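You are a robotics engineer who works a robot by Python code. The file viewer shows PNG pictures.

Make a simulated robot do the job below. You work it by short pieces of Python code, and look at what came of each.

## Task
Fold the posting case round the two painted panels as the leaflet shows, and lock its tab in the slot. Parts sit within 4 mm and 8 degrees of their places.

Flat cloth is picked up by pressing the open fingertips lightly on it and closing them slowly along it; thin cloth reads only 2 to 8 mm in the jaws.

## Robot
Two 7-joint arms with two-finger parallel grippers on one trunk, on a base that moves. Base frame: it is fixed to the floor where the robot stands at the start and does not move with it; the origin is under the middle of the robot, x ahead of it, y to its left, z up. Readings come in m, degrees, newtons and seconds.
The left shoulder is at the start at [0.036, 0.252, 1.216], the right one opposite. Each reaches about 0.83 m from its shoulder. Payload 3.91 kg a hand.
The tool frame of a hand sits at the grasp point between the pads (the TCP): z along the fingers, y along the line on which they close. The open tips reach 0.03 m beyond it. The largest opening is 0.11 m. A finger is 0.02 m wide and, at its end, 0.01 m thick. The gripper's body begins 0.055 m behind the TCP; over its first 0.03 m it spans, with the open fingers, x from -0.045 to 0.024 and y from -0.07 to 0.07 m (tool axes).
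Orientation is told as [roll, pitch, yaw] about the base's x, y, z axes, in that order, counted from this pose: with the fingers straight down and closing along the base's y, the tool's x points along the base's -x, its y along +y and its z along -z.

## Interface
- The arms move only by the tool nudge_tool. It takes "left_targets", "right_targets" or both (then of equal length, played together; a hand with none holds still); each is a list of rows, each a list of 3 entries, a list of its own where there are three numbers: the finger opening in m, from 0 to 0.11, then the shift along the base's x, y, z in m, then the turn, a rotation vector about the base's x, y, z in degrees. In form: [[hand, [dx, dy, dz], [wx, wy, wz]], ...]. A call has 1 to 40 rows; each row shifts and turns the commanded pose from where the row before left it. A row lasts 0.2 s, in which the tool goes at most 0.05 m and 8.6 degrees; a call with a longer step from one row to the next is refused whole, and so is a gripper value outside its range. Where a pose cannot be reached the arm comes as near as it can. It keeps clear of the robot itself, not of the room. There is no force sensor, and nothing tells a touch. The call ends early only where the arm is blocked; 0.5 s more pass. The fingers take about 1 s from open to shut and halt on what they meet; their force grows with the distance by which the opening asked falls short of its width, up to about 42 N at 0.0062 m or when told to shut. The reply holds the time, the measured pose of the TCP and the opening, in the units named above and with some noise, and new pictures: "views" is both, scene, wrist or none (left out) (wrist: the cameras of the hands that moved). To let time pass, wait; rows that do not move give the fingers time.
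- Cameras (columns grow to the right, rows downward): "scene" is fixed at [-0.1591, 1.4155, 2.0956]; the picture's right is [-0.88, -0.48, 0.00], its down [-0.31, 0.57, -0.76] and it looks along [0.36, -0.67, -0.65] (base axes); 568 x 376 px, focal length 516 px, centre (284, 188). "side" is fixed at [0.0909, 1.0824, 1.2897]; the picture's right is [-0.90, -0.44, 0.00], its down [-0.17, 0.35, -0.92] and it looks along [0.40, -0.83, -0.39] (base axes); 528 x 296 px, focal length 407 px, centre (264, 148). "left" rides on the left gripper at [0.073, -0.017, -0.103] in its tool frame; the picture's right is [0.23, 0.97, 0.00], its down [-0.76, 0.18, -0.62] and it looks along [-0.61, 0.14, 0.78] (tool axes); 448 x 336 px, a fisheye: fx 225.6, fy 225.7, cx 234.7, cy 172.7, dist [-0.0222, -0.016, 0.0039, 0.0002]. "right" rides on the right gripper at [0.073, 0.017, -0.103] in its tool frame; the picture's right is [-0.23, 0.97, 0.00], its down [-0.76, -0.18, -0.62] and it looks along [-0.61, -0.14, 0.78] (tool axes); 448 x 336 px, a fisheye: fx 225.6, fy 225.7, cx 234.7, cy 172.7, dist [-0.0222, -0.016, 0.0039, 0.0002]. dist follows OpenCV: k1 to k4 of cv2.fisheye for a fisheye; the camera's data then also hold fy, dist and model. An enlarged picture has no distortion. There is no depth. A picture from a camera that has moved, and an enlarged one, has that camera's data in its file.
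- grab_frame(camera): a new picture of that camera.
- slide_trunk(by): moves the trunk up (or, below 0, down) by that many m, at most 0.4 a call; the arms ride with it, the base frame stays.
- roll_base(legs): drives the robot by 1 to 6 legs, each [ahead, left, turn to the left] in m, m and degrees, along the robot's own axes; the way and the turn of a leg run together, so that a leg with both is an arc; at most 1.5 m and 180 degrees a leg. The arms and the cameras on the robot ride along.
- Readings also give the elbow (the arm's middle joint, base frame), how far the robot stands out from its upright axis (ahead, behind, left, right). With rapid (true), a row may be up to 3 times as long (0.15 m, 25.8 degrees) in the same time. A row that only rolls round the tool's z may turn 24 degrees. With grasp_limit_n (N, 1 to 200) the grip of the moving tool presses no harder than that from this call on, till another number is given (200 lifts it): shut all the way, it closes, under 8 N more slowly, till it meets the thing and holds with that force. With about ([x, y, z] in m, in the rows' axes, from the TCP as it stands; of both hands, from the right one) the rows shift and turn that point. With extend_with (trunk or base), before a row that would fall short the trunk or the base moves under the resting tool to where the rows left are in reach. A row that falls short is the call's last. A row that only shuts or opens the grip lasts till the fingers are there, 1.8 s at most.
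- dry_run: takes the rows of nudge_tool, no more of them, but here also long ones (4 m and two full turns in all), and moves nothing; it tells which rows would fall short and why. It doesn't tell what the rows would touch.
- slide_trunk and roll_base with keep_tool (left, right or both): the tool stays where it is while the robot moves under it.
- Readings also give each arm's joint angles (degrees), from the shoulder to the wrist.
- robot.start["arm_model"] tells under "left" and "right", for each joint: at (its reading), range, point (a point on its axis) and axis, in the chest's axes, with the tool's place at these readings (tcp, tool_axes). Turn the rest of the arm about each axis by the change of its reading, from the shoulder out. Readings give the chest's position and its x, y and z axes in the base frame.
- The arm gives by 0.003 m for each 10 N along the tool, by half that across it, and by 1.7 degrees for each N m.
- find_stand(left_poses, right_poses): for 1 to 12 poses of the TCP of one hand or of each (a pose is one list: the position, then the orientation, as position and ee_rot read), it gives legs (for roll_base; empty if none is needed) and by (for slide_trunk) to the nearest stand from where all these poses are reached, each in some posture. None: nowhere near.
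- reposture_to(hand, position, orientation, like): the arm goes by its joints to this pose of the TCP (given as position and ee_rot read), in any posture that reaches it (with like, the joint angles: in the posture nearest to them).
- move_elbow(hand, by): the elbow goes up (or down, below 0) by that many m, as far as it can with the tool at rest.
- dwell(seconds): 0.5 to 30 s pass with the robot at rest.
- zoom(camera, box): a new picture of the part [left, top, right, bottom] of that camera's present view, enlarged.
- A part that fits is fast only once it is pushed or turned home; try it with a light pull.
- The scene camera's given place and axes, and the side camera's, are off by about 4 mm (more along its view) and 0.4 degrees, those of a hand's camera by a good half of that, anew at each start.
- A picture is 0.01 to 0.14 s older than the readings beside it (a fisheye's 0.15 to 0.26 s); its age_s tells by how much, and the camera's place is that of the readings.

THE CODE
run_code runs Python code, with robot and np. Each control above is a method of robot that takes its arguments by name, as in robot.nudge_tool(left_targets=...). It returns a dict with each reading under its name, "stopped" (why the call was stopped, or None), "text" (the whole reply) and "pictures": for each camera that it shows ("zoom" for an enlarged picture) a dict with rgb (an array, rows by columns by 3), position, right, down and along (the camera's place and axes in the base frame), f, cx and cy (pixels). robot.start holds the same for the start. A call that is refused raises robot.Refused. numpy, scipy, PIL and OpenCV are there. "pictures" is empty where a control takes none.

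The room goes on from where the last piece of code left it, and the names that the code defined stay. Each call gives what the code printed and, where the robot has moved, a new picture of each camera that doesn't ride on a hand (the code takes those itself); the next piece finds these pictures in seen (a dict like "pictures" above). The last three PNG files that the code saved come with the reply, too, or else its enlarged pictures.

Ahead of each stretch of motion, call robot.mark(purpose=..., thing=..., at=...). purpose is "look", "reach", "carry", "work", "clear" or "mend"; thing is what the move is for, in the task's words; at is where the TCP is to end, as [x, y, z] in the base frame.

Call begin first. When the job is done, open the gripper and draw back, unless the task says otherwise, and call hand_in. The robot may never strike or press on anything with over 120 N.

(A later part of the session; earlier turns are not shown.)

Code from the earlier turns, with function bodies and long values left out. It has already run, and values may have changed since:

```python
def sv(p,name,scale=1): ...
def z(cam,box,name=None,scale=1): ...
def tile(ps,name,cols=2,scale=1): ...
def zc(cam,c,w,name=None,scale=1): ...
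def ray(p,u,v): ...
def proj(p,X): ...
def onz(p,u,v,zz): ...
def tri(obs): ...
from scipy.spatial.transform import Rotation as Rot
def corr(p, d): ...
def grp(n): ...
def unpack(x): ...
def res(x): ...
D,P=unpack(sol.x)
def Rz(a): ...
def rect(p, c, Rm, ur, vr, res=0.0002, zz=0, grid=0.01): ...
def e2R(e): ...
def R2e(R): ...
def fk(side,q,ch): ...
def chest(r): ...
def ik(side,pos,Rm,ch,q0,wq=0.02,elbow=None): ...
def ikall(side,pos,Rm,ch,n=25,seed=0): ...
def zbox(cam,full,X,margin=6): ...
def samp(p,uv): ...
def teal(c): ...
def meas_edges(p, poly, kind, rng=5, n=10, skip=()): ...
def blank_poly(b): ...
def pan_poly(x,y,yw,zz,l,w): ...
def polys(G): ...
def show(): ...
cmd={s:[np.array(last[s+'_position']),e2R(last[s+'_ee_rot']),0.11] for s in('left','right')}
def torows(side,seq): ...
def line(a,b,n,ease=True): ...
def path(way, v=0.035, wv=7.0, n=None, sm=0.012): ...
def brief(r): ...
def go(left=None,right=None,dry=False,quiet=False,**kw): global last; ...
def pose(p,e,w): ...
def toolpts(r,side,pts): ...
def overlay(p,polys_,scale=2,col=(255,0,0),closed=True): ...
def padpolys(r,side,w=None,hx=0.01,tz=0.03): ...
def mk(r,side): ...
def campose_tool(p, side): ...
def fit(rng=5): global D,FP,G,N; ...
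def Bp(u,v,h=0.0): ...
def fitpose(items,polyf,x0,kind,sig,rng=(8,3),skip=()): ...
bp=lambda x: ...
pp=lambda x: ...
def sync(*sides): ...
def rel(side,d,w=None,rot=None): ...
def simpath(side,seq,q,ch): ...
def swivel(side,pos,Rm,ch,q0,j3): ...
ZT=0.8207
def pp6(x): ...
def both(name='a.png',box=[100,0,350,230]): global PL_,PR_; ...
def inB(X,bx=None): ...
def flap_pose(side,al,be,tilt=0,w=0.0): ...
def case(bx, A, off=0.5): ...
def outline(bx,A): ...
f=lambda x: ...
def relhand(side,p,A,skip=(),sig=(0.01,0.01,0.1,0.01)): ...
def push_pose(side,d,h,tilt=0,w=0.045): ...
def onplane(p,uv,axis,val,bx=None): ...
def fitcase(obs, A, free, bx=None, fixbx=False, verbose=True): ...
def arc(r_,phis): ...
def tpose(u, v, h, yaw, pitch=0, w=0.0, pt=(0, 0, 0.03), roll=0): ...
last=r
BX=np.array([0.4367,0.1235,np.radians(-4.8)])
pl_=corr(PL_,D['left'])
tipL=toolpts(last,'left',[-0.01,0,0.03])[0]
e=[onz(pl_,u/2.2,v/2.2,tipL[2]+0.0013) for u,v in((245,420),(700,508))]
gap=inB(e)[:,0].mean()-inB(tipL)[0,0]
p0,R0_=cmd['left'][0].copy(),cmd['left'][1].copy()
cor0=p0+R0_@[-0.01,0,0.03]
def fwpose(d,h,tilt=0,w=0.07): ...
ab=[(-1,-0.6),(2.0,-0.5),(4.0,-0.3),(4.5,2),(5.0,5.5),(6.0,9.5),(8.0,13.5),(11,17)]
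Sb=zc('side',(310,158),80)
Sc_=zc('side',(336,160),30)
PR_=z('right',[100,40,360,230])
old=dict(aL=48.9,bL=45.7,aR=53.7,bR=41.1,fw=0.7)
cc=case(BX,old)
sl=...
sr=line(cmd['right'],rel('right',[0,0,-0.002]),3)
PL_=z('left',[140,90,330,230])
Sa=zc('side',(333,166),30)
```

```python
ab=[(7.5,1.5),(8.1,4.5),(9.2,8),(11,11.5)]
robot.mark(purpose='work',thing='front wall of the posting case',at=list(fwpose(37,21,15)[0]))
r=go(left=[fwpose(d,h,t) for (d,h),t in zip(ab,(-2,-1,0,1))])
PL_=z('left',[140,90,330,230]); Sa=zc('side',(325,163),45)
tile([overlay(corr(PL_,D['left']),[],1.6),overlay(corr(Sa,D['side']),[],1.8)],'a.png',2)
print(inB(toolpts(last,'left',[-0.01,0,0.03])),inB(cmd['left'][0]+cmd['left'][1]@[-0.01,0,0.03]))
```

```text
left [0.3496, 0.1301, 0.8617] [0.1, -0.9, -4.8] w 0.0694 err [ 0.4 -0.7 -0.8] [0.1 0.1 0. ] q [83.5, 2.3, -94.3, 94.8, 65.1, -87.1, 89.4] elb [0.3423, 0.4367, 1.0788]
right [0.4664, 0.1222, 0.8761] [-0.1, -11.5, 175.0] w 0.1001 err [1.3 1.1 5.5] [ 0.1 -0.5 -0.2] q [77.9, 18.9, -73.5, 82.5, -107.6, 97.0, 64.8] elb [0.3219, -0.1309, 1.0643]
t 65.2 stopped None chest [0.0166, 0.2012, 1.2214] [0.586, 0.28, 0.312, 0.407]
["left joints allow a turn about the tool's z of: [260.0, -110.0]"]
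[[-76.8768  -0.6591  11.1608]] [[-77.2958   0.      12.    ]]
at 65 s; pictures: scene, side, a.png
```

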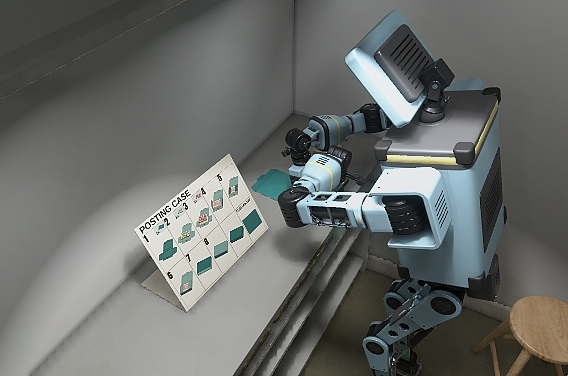

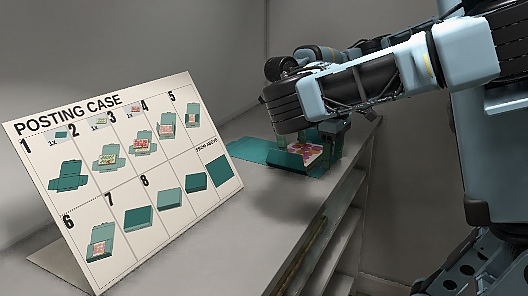

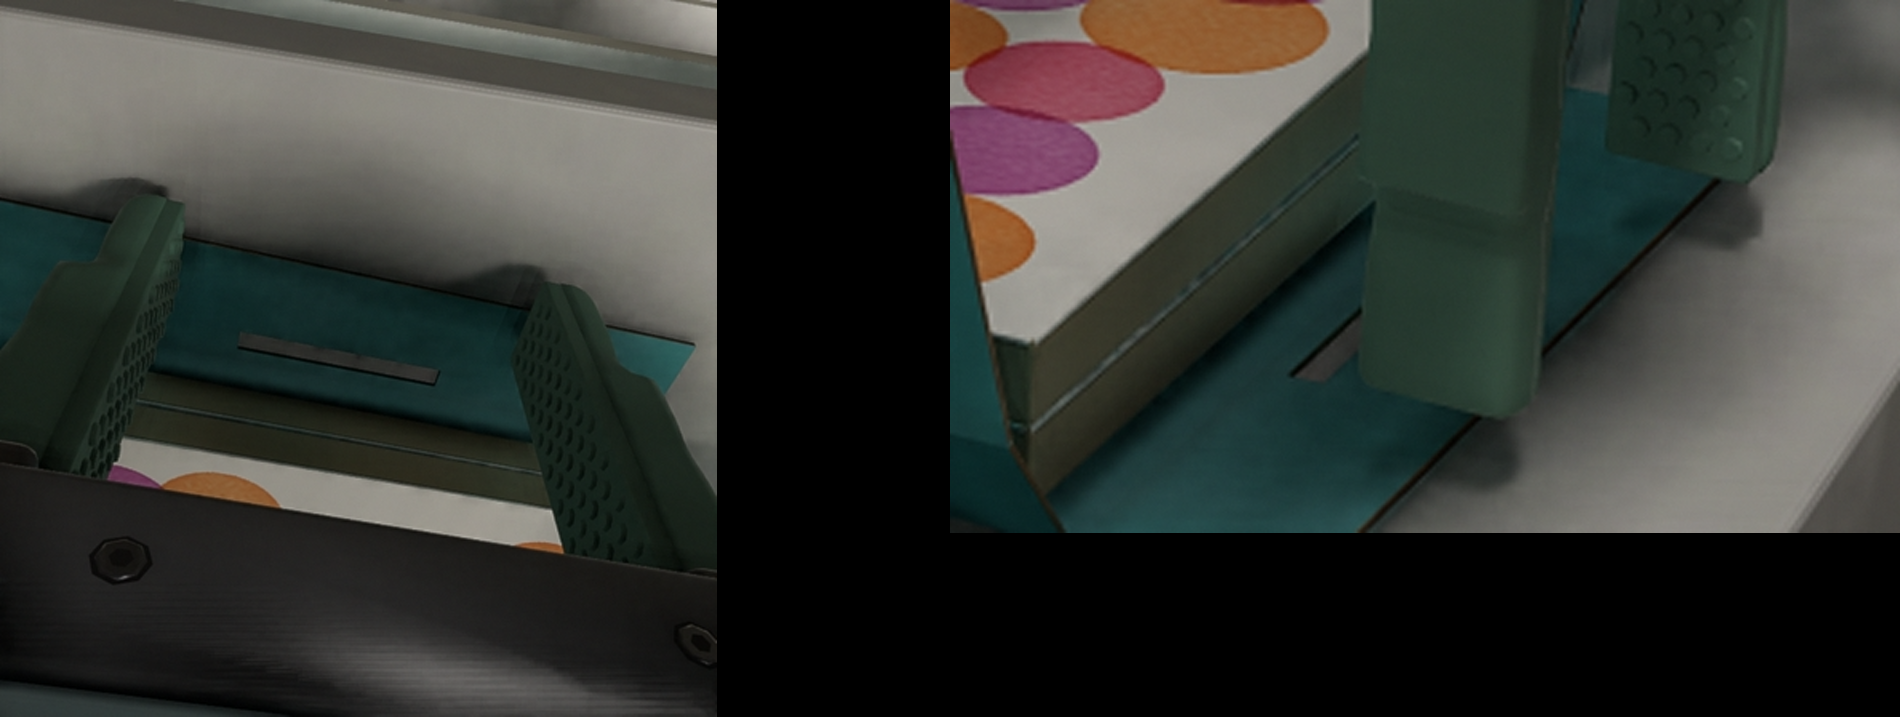

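```python
BX=np.array([0.4373,0.1234,np.radians(-4.8)])
pin=tpose(15,-92.3,44,180,8,0.04)
sr=path([cmd['right'],tpose(22,-3,38,180,12,0.09),tpose(18,-32,70,180,10,0.05),tpose(15,-70,73,180,8,0.04),tpose(15,-91,68,180,8,0.04),pin],v=0.022)
sl=path([cmd['left'],tpose(-110,-5,22,0,-12,0.04,pt=(-0.01,0,0.03)),tpose(-140,-12,14,0,-30,0.02,pt=(-0.01,0,0.03))],n=len(sr))
drag=[(pin[0]+[-0.041,0,0],pin[1],0.0)]
rr=go(left=sl,right=sr+drag,dry=True); assert 'every row' in rr['text']
robot.mark(purpose='mend',thing='posting case',at=list(drag[0][0]))
r=go(left=sl,right=sr)
both(box=[100,40,360,230]); Sa=zc('side',(305,153),90)
tile([PL_,PR_],'a.png',2,1.6); sv(Sa,'b.png',2)
```

```text
dry 10 every row is in reach
left [0.2733, 0.1239, 0.8557] [-0.1, -30.2, -4.8] w 0.0197 err [ 0.1 -1.2  0. ] [-0.1 -0.2 -0.1] q [81.9, -4.8, -111.0, 113.5, 33.1, -99.4, 118.8] elb [0.3318, 0.3933, 1.0671]
right [0.4475, 0.0305, 0.8939] [0.0, -8.1, 175.3] w 0.0395 err [-1.2  0.7 -0.5] [0.  0.1 0.1] q [76.5, 35.0, -71.0, 98.3, -107.2, 97.2, 63.8] elb [0.2902, -0.2179, 1.077]
t 67.7 stopped None chest [0.0182, 0.2019, 1.2215] [0.562, 0.28, 0.311, 0.494]
["left joints allow a turn about the tool's z of: [90.0, -110.0]", "right joints allow a turn about the tool's z of: [110.0, -230.0]"]
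at 68 s; pictures: scene, side, a.png, b.png
```

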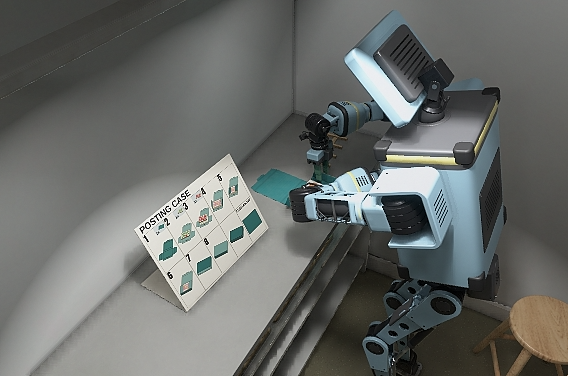

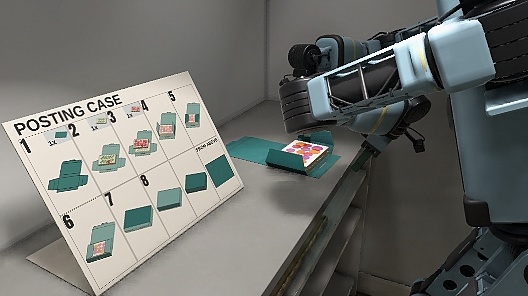

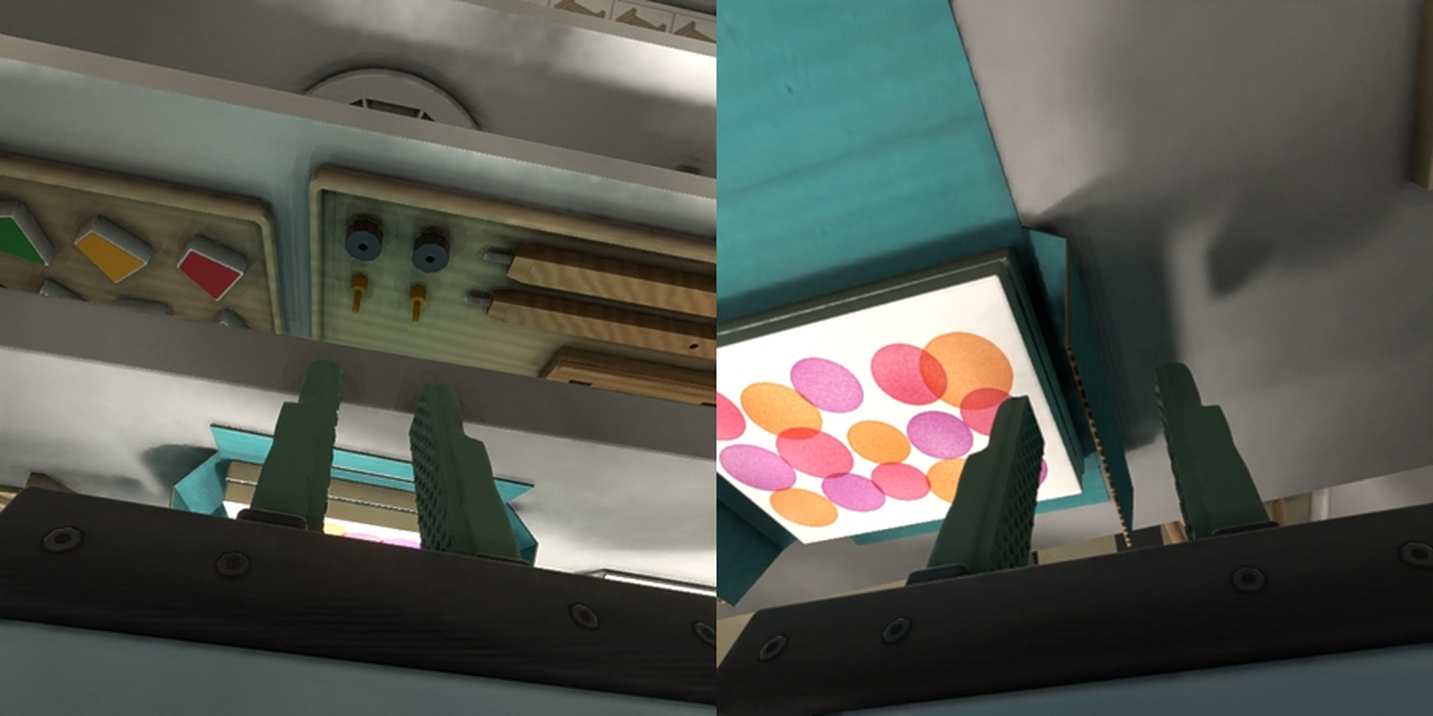

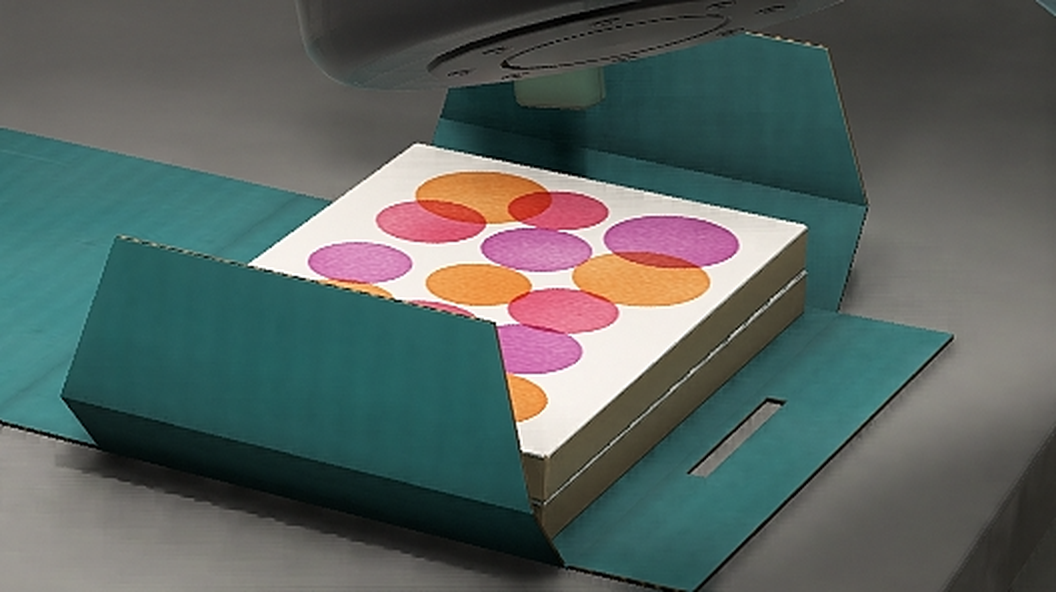

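```python
p=corr(Sa,D['side']); k=2; pl_=corr(PL_,D['left']); pr_=corr(PR_,D['right']); m=1.6
ob=[(p,'wL',1,(535/k,514/k),-0.5),(p,'wL',2,(62/k,398/k),-0.5),(p,'fL',1,(495/k,324/k),-0.5),(p,'fL',2,(116/k,238/k),-0.5),(p,'wL',0,(565/k,567/k),-0.5),(p,'wL',3,(101/k,451/k),-0.5),(p,'fw',1,(954/k,336/k),0.5),(p,'wR',1,(866/k,207/k),0.5),(p,'fR',1,(828/k,49/k),0.5),(p,'wR',0,(838/k,311/k),0.5),
 (pl_,'fw',1,(210/m,426/m),0.5),(pl_,'fw',2,(535/m,485/m),0.5),
 (pr_,'wR',3,((1022-717)/m,227/m),0.5),(pr_,'wR',2,((1066-717)/m,239/m),0),(pr_,'fR',2,((1069-717)/m,343/m),0)]
bx,A=fitcase(ob,dict(aL=49,bL=45,aR=54,bR=41,fw=1.3),['aL','bL','aR','bR','fw'])
for nm,uv,h in(('top FL',(542,457),23.3),('top FR',(806,226),23.3),('top BR',(416,143),23.3),('low FL',(542,503),12.3),('low FR',(807,271),12.3),('bottom FR',(803,316),1.3)):
    print(nm,inB(onz(p,uv[0]/k,uv[1]/k,ZT+h/1000),bx))
print('hand: top BR',inB(onz(pr_,(997-717)/m,275/m,ZT+0.0233),bx),'FR',inB(onz(pr_,(1082-717)/m,493/m,ZT+0.0233),bx),'FL',inB(onz(pr_,(803-717)/m,543/m,ZT+0.0233),bx))
for uv in((0,345),(360,404),(716,456)): print('edge',onz(pl_,uv[0]/m,uv[1]/m,ZT))
print(onz(p,1055/k,380/k,ZT),onz(p,890/k,590/k,ZT))
print(case(bx,A)['fw'])
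```

```text
[0.4394 0.1233] -4.670311395477646 {'aL': 50.2, 'bL': 43.6, 'aR': 55.7, 'bR': 37.8, 'fw': 1.2} res [-0.7  0.2  0.6 -0.2 -0.2  0.   0.1 -0.2 -0.1  2.2  0.7  1.6 -0.1  0.1  0.1 -0.4 -0.8 -0.2 -1.1  2.  -0.9 -0.4 -2.2  0.4 -0.9 -0.8  0.9 -0.8  0.6
  2.2]
top FL [[-48.7056  73.278   23.3   ]]
top FR [[-49.0293 -75.2414  23.3   ]]
top BR [[ 55.5244 -75.7151  23.3   ]]
low FL [[-49.1191  73.1189  12.3   ]]
low FR [[-50.5109 -74.0242  12.3   ]]
bottom FR [[-51.0004 -72.0812   1.3   ]]
hand: top BR [[ 52.2473 -69.3066  23.3   ]] FR [[-53.1082 -69.6544  23.3   ]] FL [[-52.419   79.0384  23.3   ]]
edge [ 0.3091 -0.0143  0.8207]
edge [0.3103 0.118  0.8207]
edge [0.3067 0.2605 0.8207]
[0.319  0.0626 0.8207] [0.3228 0.1836 0.8207]
[[0.3745 0.0506 0.8221]
 [0.3461 0.0529 0.8227]
 [0.3588 0.2078 0.8227]
 [0.3872 0.2055 0.8221]]
at 68 s; pictures: none, as the robot has not moved
```

```python
BX=bx
r=go(right=[rel('right',[0,0,0],0.0)],grasp_limit_n=15)
r=go(right=line(cmd['right'],rel('right',[-0.0445,0.001,0]),7))
both(box=[100,40,360,230]); Sa=zc('side',(320,156),90)
tile([PL_,PR_],'a.png',2,1.6); sv(Sa,'b.png',2)
```

```text
left [0.2732, 0.1238, 0.8555] [-0.1, -30.2, -4.8] w 0.0197 err [-0.  -1.3 -0.2] [-0.1 -0.2 -0.1] q [81.8, -4.8, -111.0, 113.5, 33.2, -99.4, 118.8] elb [0.3318, 0.3933, 1.0671]
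right [0.4476, 0.0306, 0.8938] [-0.1, -8.1, 175.3] w 0.0003 err [-1.1  0.8 -0.6] [0.1 0.1 0.1] q [76.4, 35.0, -71.0, 98.4, -107.2, 97.2, 63.9] elb [0.2902, -0.2179, 1.077]
t 70.3 stopped None chest [0.0182, 0.2019, 1.2215] [0.562, 0.28, 0.311, 0.494]
["right joints allow a turn about the tool's z of: [110.0, -230.0]"]
left [0.2732, 0.1237, 0.8555] [-0.1, -30.2, -4.8] w 0.0197 err [-0.  -1.4 -0.2] [-0.1 -0.2 -0.1] q [81.8, -4.8, -111.0, 113.5, 33.2, -99.3, 118.8] elb [0.3318, 0.3933, 1.0671]
right [0.4044, 0.032, 0.8944] [0.0, -8.0, 175.2] w 0.0003 err [ 0.2  1.2 -0. ] [ 0.  0. -0.] q [73.7, 38.6, -71.3, 108.6, -107.8, 97.5, 70.4] elb [0.2738, -0.2374, 1.0694]
t 72.1 stopped None chest [0.0181, 0.2018, 1.2215] [0.517, 0.28, 0.311, 0.509]
["right joints allow a turn about the tool's z of: [110.0, -240.0]"]
at 72 s; pictures: scene, side, a.png, b.png
```

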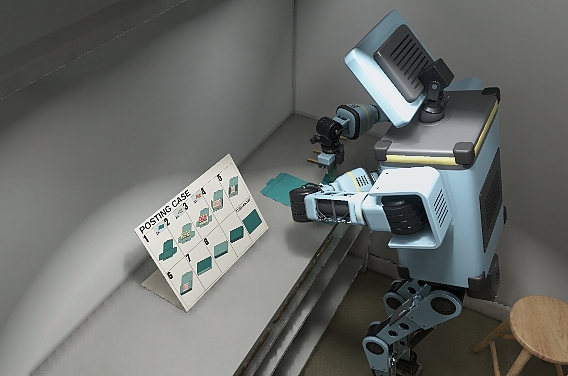

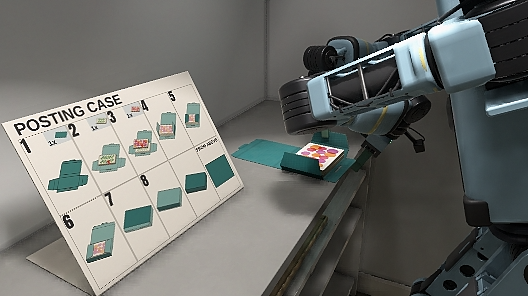

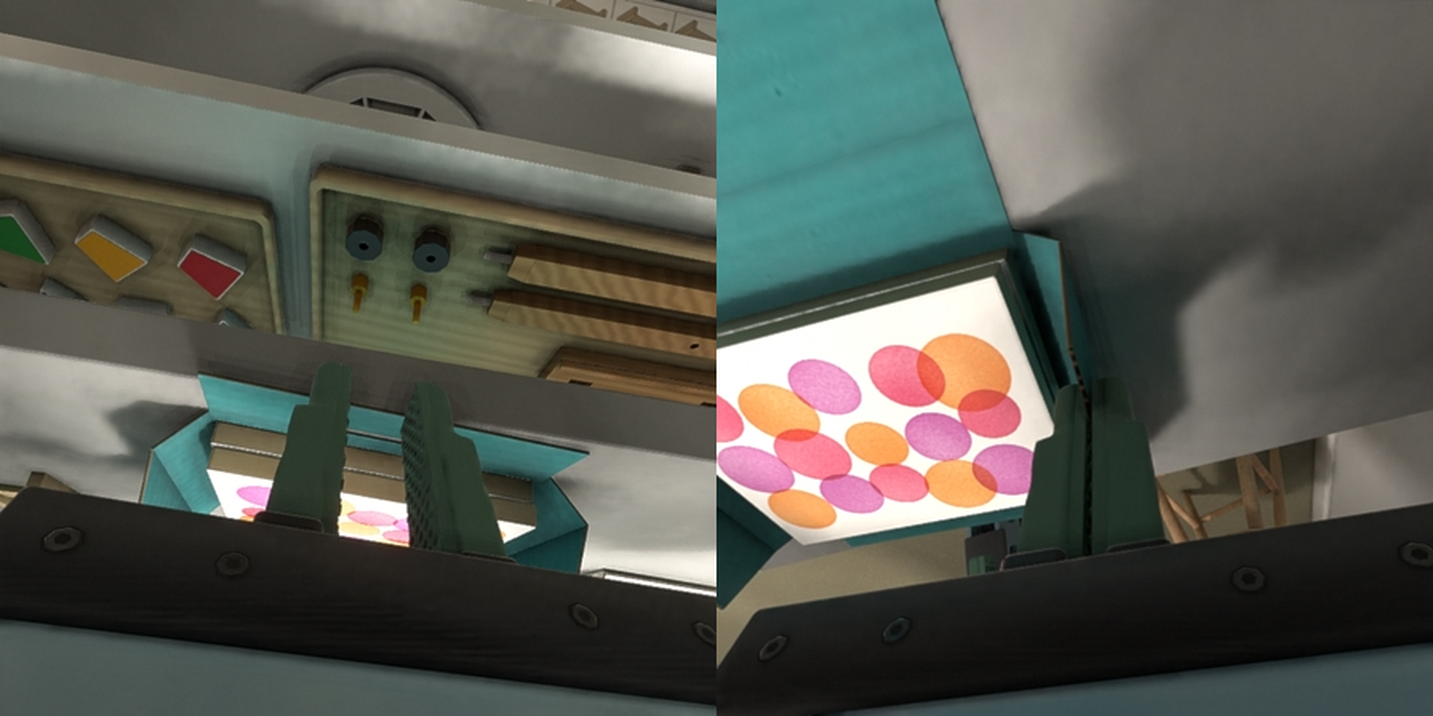

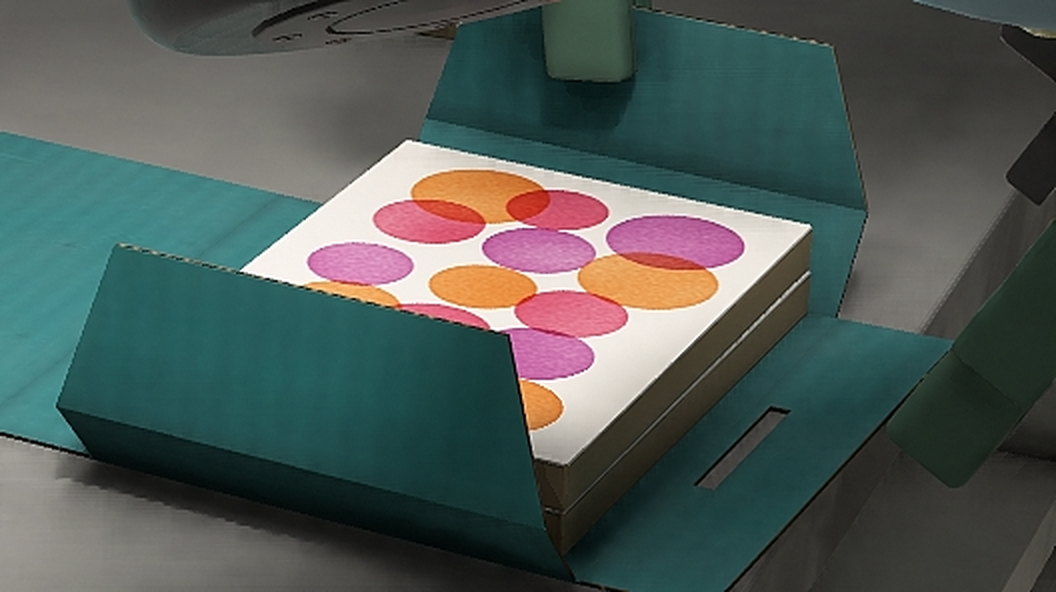

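```python
p=corr(Sa,D['side']); k=2; pl_=corr(PL_,D['left']); pr_=corr(PR_,D['right']); m=1.6
ob=[(p,'wL',1,(546/k,530/k),-0.5),(p,'wL',2,(57/k,406/k),-0.5),(p,'fL',1,(509/k,335/k),-0.5),(p,'fL',2,(114/k,245/k),-0.5),(p,'wL',0,(575/k,581/k),-0.5),(p,'wL',3,(92/k,457/k),-0.5),(p,'fw',1,(953/k,341/k),0.5),(p,'wR',1,(865/k,212/k),0.5),(p,'fR',1,(831/k,46/k),0.5),(p,'wR',0,(836/k,316/k),0.5),
 (pl_,'fw',1,(198/m,375/m),0.5),(pl_,'fw',2,(590/m,453/m),0.5),
 (pr_,'wR',3,((1012-717)/m,231/m),0.5),(pr_,'wR',2,((1059-717)/m,241/m),0)]
BX=BX+[-0.0445,0.001,0]
bx,A=fitcase(ob,dict(aL=49,bL=45,aR=54,bR=41,fw=1.3),['aL','bL','aR','bR','fw']); BX=bx
print(case(bx,A)['fw'])
Se=zc('side',(345,172),40); pe=corr(Se,D['side'])
lines=[np.array([[x,0.0,ZT],[x,0.3,ZT]]) for x in(0.313,)]+[np.array([[0.313,0.0,ZT-0.025],[0.313,0.3,ZT-0.025]])]
Le=z('left',[120,110,330,230])
tile([overlay(pe,lines+[case(bx,A)['fw']],1.8),overlay(corr(Le,D['left']),lines+[case(bx,A)['fw']],1.8)],'a.png',2)
```

```text
[0.3958 0.1273] -5.107579686011934 {'aL': 49.3, 'bL': 45.2, 'aR': 52.6, 'bR': 37.4, 'fw': 2.2} res [-0.9 -0.2 -0.2  0.3 -1.  -0.1  0.3 -0.7 -0.9  2.   1.2  2.3  1.6 -0.4  0.7 -0.9  0.3  0.3 -1.   1.8 -2.4 -1.5 -1.4  0.2 -1.5 -0.5 -0.1 -0.2]
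[[0.3305 0.0551 0.8221]
 [0.3021 0.0577 0.8232]
 [0.3159 0.2124 0.8232]
 [0.3443 0.2099 0.8221]]
at 72 s; pictures: a.png
```

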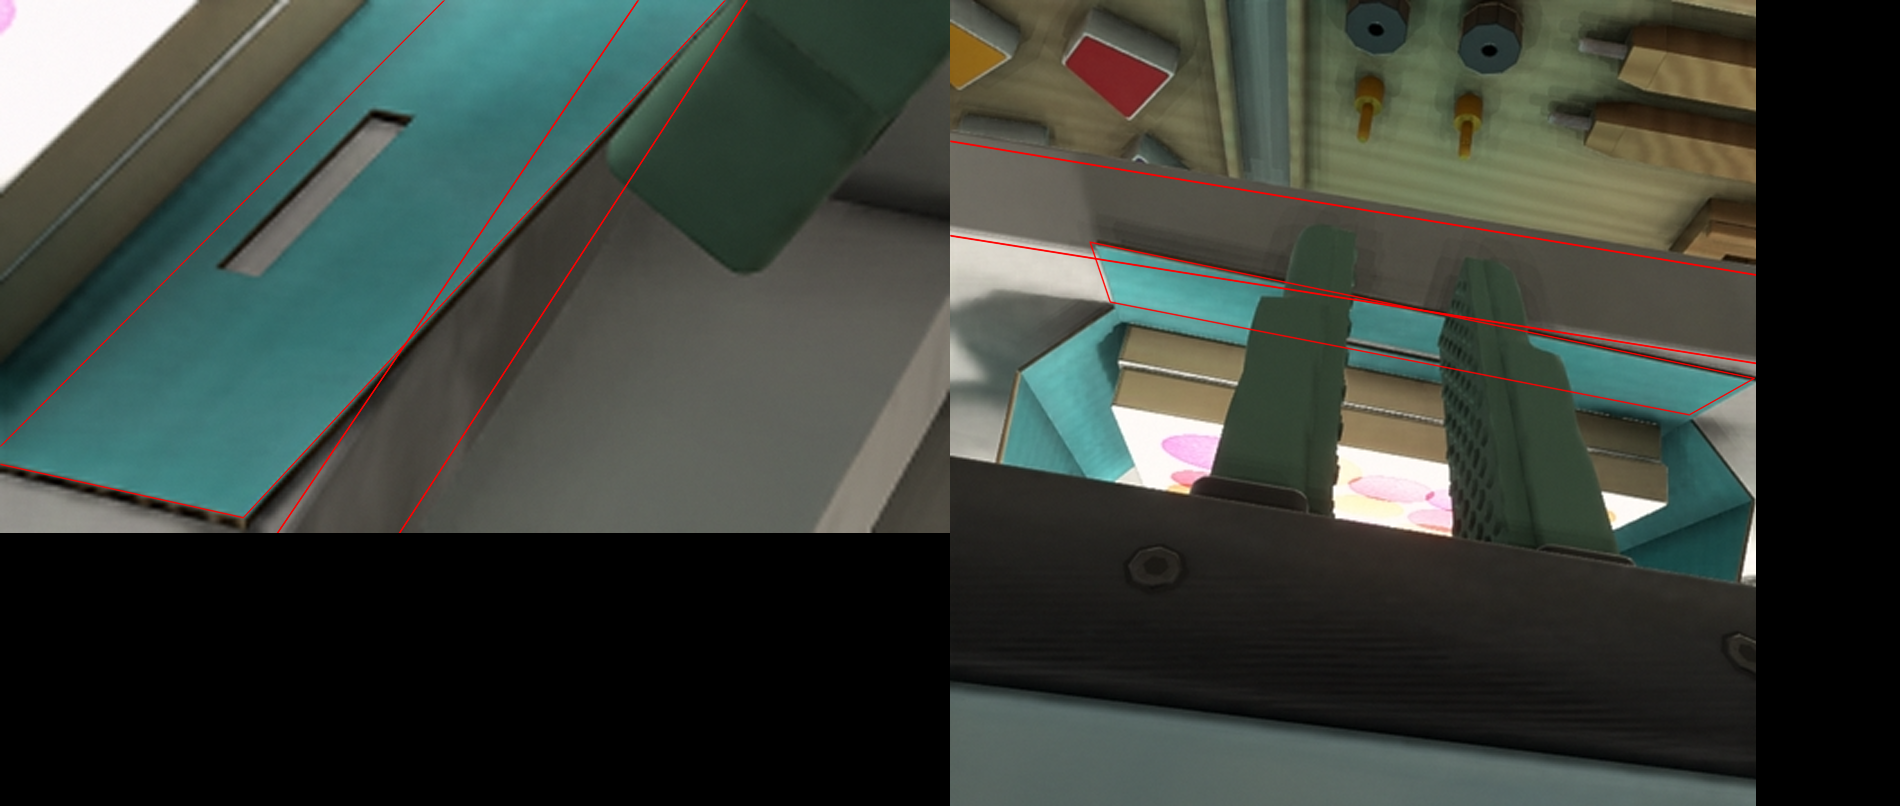

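```python
LC=(-0.01,0,0.03)
o=rel('right',[0,0,0],0.035)
hold=tpose(32,0,19.5,180,12,0.10,pt=(0.01,0,0.03)); h1=tpose(32,0,28,180,12,0.10,pt=(0.01,0,0.03))
sr=path([o,tpose(15,-92,69,180,8,0.04),tpose(15,-68,73,180,8,0.04),tpose(18,-28,68,180,10,0.05),tpose(22,-3,40,180,12,0.09),h1],v=0.022)+line(h1,hold,2)
sl=path([cmd['left'],tpose(-100,-30,2,0,-30,0.02,pt=LC),tpose(-92,-45,-8,0,-30,0.02,pt=LC),tpose(-83.7,-45,-8,0,-30,0.02,pt=LC)],n=len(sr))
sweep=[tpose(u,-45,h,0,-30,0.02,pt=LC) for u,h in[(-83.5,-2),(-82,4),(-79,10),(-74.5,15),(-69,19),(-62.5,21.5),(-56,22),(-51,21.5),(-50,21.3)]]
rr=go(left=sl+sweep,right=sr,dry=True); assert 'every row' in rr['text']
robot.mark(purpose='reach',thing='front wall of the posting case',at=list(sl[-1][0]))
go(right=[o],quiet=True,grasp_limit_n=200)
r=go(left=sl,right=sr)
Se=zc('side',(340,165),60); Le=z('left',[120,110,330,230])
tile([overlay(corr(Se,D['side']),[],1.8),overlay(corr(Le,D['left']),[],1.8)],'a.png',2)
```

```text
dry 20 every row is in reach
left [0.2836, 0.0905, 0.8334] [-0.1, -30.1, -5.3] w 0.0197 err [-1.3 -1.5 -0.3] [-0.1 -0.1 -0.2] q [79.9, -8.9, -111.7, 103.7, 32.6, -94.4, 115.9] elb [0.3196, 0.3748, 1.0583]
right [0.4228, 0.1253, 0.8772] [0.0, -11.9, 175.0] w 0.1003 err [-1.4  0.5  5.6] [-0.  -0.1  0.1] q [75.2, 21.6, -73.9, 92.4, -107.9, 98.0, 71.6] elb [0.3124, -0.1454, 1.0557]
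t 75.6 stopped None chest [0.0164, 0.2005, 1.2217] [0.544, 0.28, 0.315, 0.419]
["left joints allow a turn about the tool's z of: [70.0, -100.0]", "right joints allow a turn about the tool's z of: [110.0, -240.0]"]
at 76 s; pictures: scene, side, a.png
```

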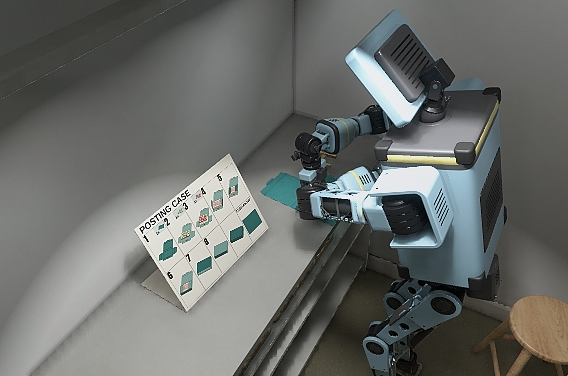

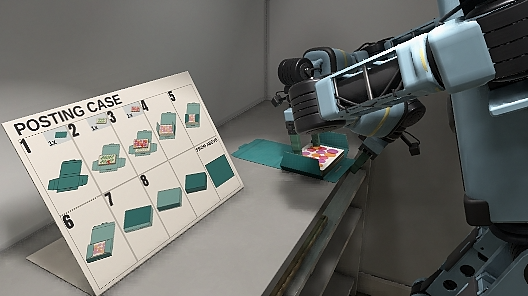

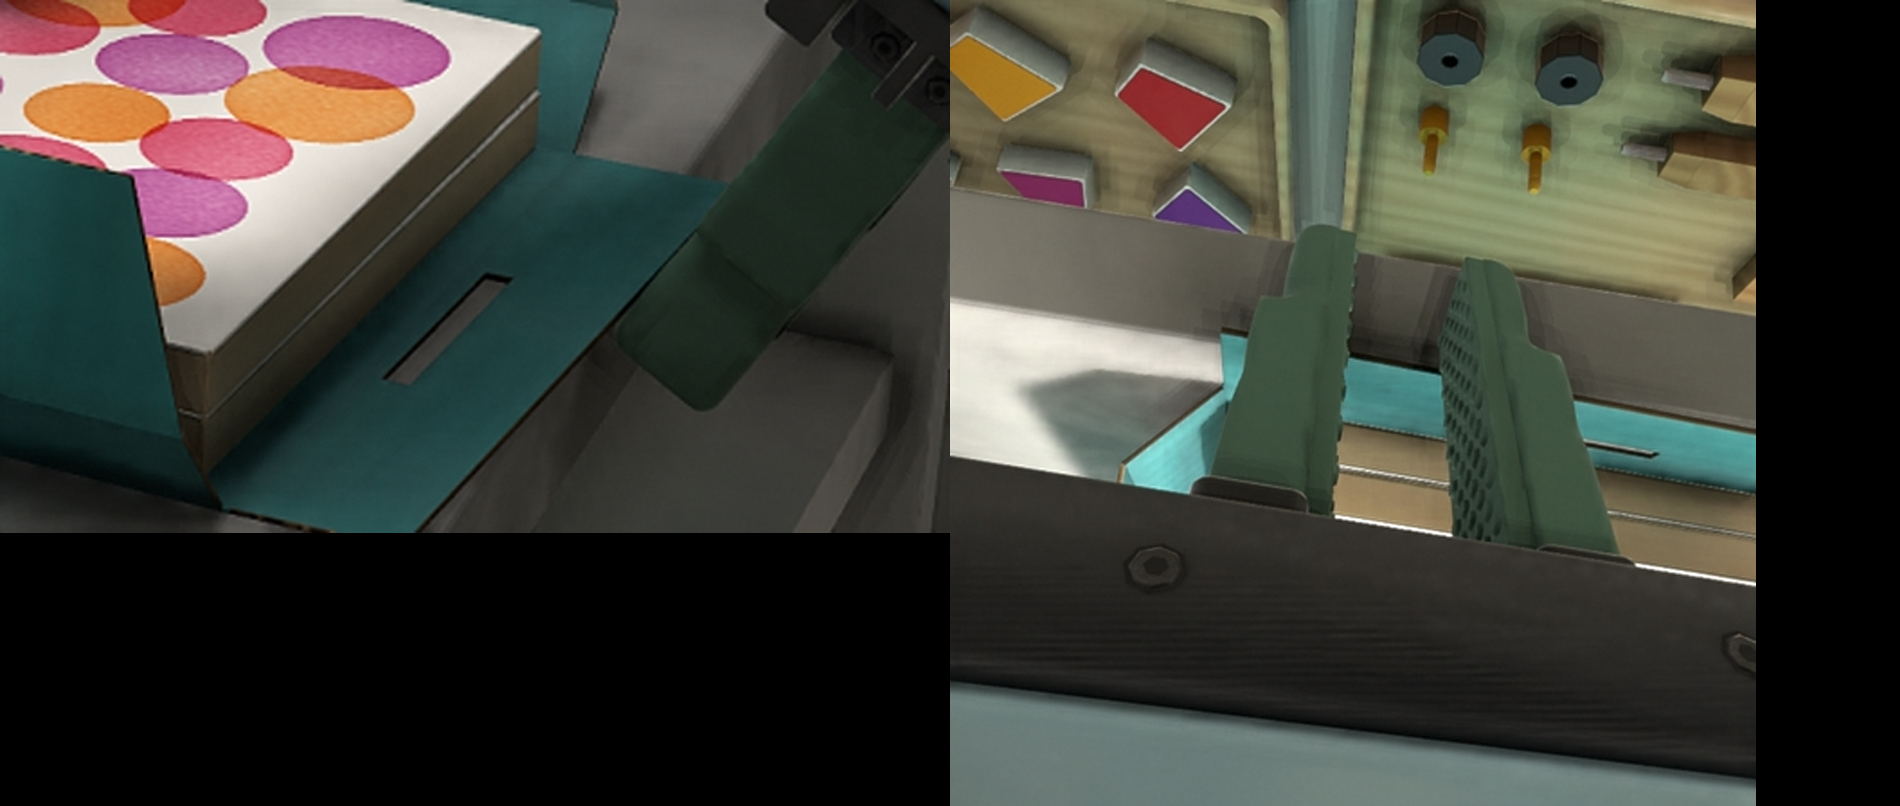

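```python
sweep=[tpose(u,-45,h,0,-30,0.02,pt=LC) for u,h in[(-82.2,-6),(-81.3,0),(-79.5,5.5),(-76.5,10.5),(-72.5,15),(-67.5,18.5),(-61.5,21),(-55.5,21.8),(-51,21.5)]]
robot.mark(purpose='work',thing='front wall of the posting case',at=list(sweep[-1][0]))
r=go(left=sweep)
Se=zc('side',(328,160),70); Le=z('left',[120,90,350,230]); PR_=z('right',[100,40,360,230])
tile([overlay(corr(Se,D['side']),[],1.8),overlay(corr(Le,D['left']),[],1.8)],'a.png',2)
print(inB(toolpts(last,'left',LC)))
```

```text
left [0.3152, 0.0879, 0.8636] [-0.1, -29.8, -5.4] w 0.0196 err [-2.3 -1.2  0.4] [-0.1  0.2 -0.3] q [83.9, -7.7, -107.1, 103.7, 36.5, -94.0, 111.8] elb [0.3319, 0.3795, 1.0781]
right [0.4249, 0.1245, 0.8759] [0.1, -11.6, 175.2] w 0.1003 err [ 0.7 -0.3  4.3] [-0.1 -0.4  0.3] q [75.4, 21.6, -73.8, 92.5, -108.1, 98.0, 71.5] elb [0.3133, -0.1464, 1.0553]
t 77.7 stopped None chest [0.0164, 0.2012, 1.2221] [0.545, 0.28, 0.314, 0.419]
["left joints allow a turn about the tool's z of: [90.0, -110.0]"]
[[-53.2121 -46.5924  21.8368]]
at 78 s; pictures: scene, side, a.png
```

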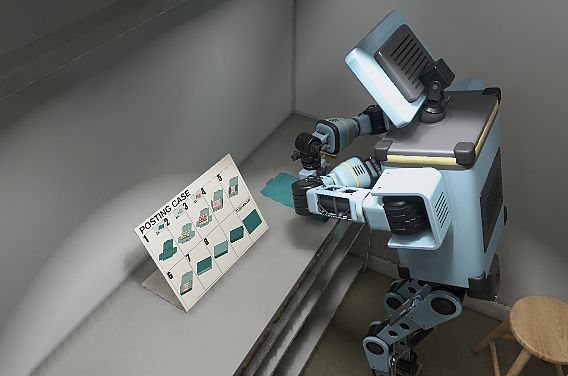

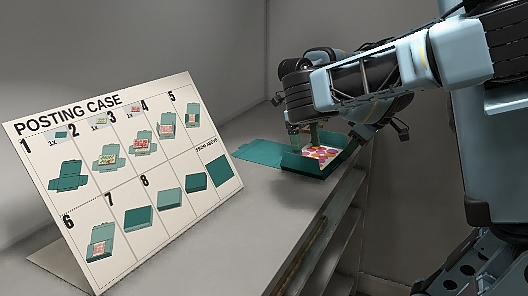

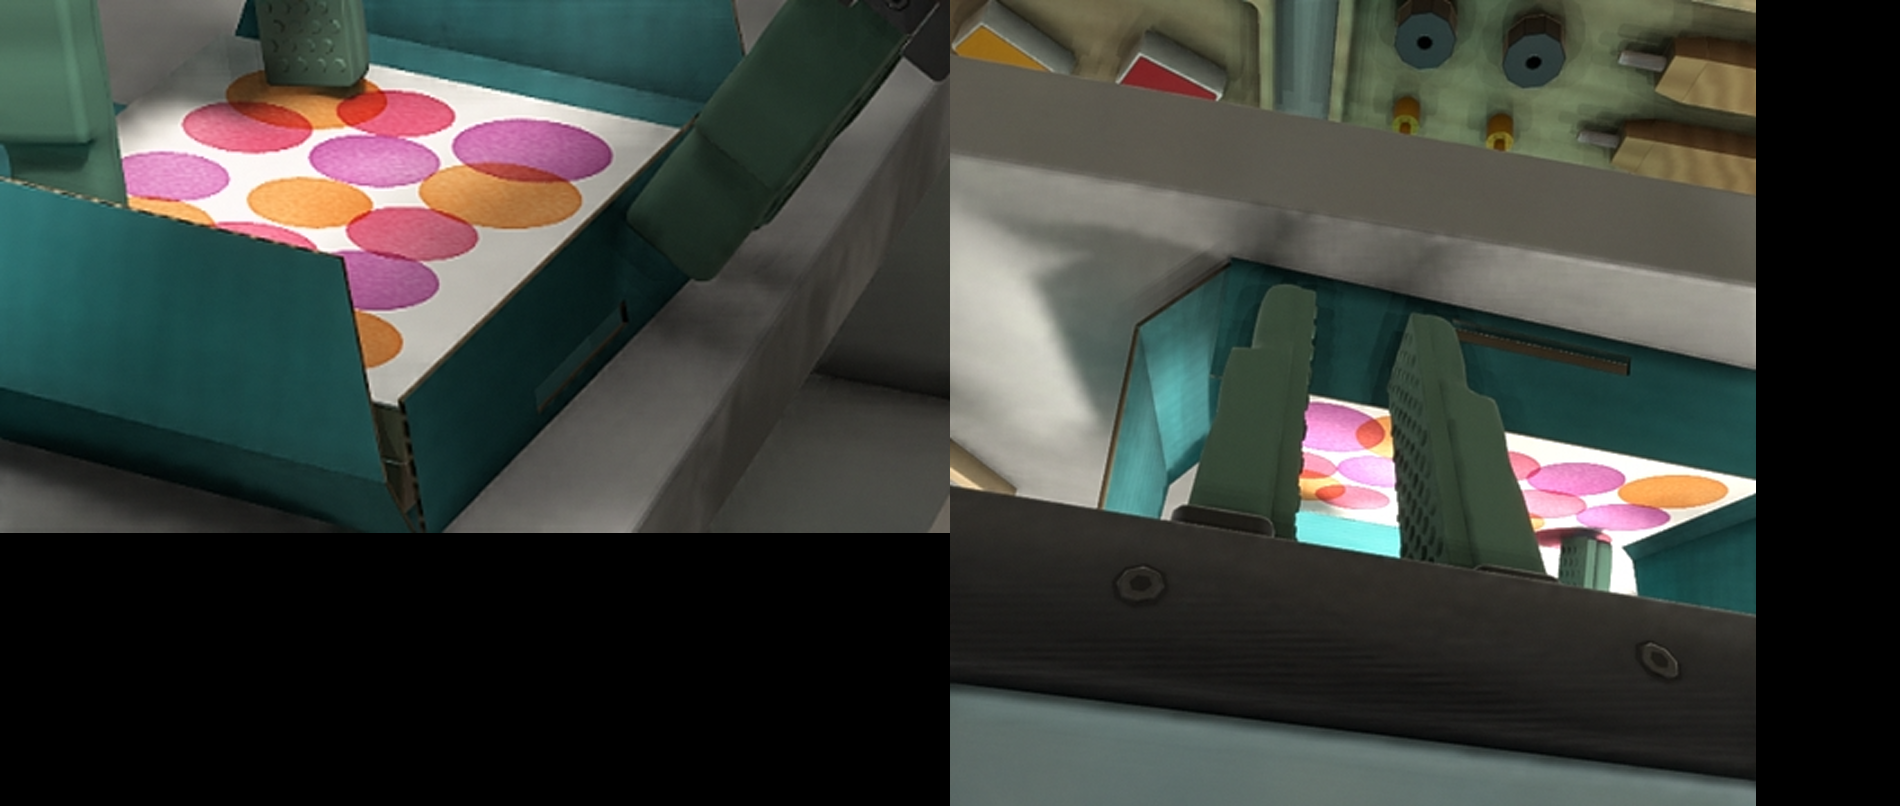

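```python
BX=np.array([0.3962,0.1272,np.radians(-5.1)])
back=[tpose(u,-45,h,0,-30,0.02,pt=LC) for u,h in[(-58,22),(-68,21),(-79,22)]]
pinL=tpose(5,93.5,44,0,-30,0.04)
sl=back+path([back[-1],tpose(-88,-30,50,0,-30,0.03,pt=LC),tpose(-60,30,82,0,-30,0.04,pt=LC),tpose(-15,88,82,0,-30,0.04,pt=LC),tpose(-3,93.5,70,0,-30,0.04),pinL],v=0.03)
far=tpose(246,0,14,180,-10,0.014,pt=LC)
sr=[tuple(cmd['right'])]*2+path([cmd['right'],tpose(30,0,45,180,10,0.09),tpose(130,0,55,180,0,0.04),tpose(235,0,38,180,-10,0.014,pt=LC),far],n=len(sl)-2)
print(len(sl),len(sr))
go(left=sl,right=sr+[tpose(246,0,0,180,-10,0.014,pt=LC)],dry=True)
q,e=ik('right',far[0],far[1],chest(last),last['right_joint angles']); print(q,e,fk('right',q,chest(last))[2])
```

```text
13 13
dry 14 every row is in reach
[  86.9928    4.3657  -77.5962   40.9277 -117.9527   74.2928   42.4184] 0.02892050924652973 [[ 0.0355  0.0192  1.2163]
 [ 0.0355 -0.0508  1.2163]
 [ 0.129  -0.0584  1.1821]
 [ 0.3516 -0.0469  1.1077]
 [ 0.4455 -0.0134  1.083 ]
 [ 0.613   0.1079  1.0531]
 [ 0.6225  0.107   0.9989]]
at 78 s; pictures: scene, side
```

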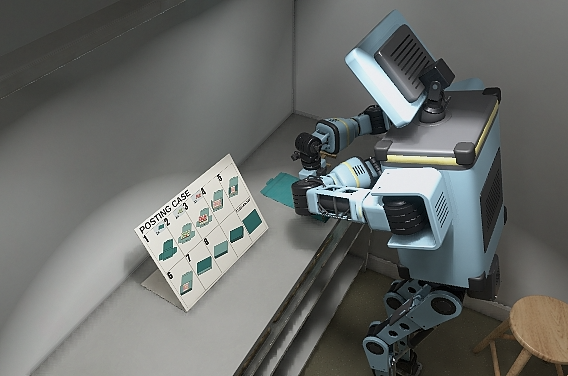

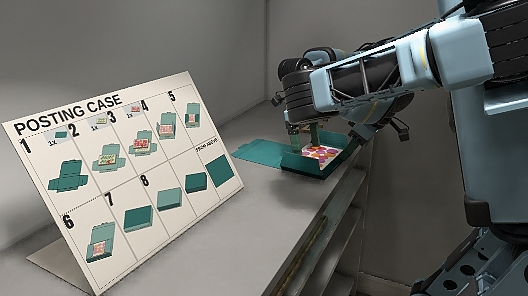

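```python
robot.mark(purpose='reach',thing='tab of the posting case',at=list(far[0]))
r=go(left=sl,right=sr)
Sa=zc('side',(290,158),140); PL_=z('left',[100,40,360,230]); PR_=z('right',[140,80,330,230])
tile([PL_,PR_],'a.png',2,1.6); sv(Sa,'b.png',2.5)
```

```text
left [0.396, 0.2188, 0.8892] [0.1, -30.0, -5.6] w 0.0404 err [ 1.4 -2.4 -1.5] [ 0.1 -0.  -0.4] q [91.2, 17.6, -105.3, 117.6, 37.3, -85.7, 102.5] elb [0.3479, 0.5244, 1.118]
right [0.6438, 0.1054, 0.8661] [0.0, 9.8, 175.0] w 0.0135 err [-2.   0.5  0.1] [0.  0.2 0.1] q [86.2, 4.2, -75.2, 41.3, -120.1, 75.4, 42.1] elb [0.3505, -0.0428, 1.1049]
t 80.8 stopped None chest [0.0177, 0.2001, 1.2215] [0.724, 0.28, 0.39, 0.324]
["left joints allow a turn about the tool's z of: [180.0, -140.0]", "right joints allow a turn about the tool's z of: [130.0, -210.0]"]
at 81 s; pictures: scene, side, a.png, b.png
```

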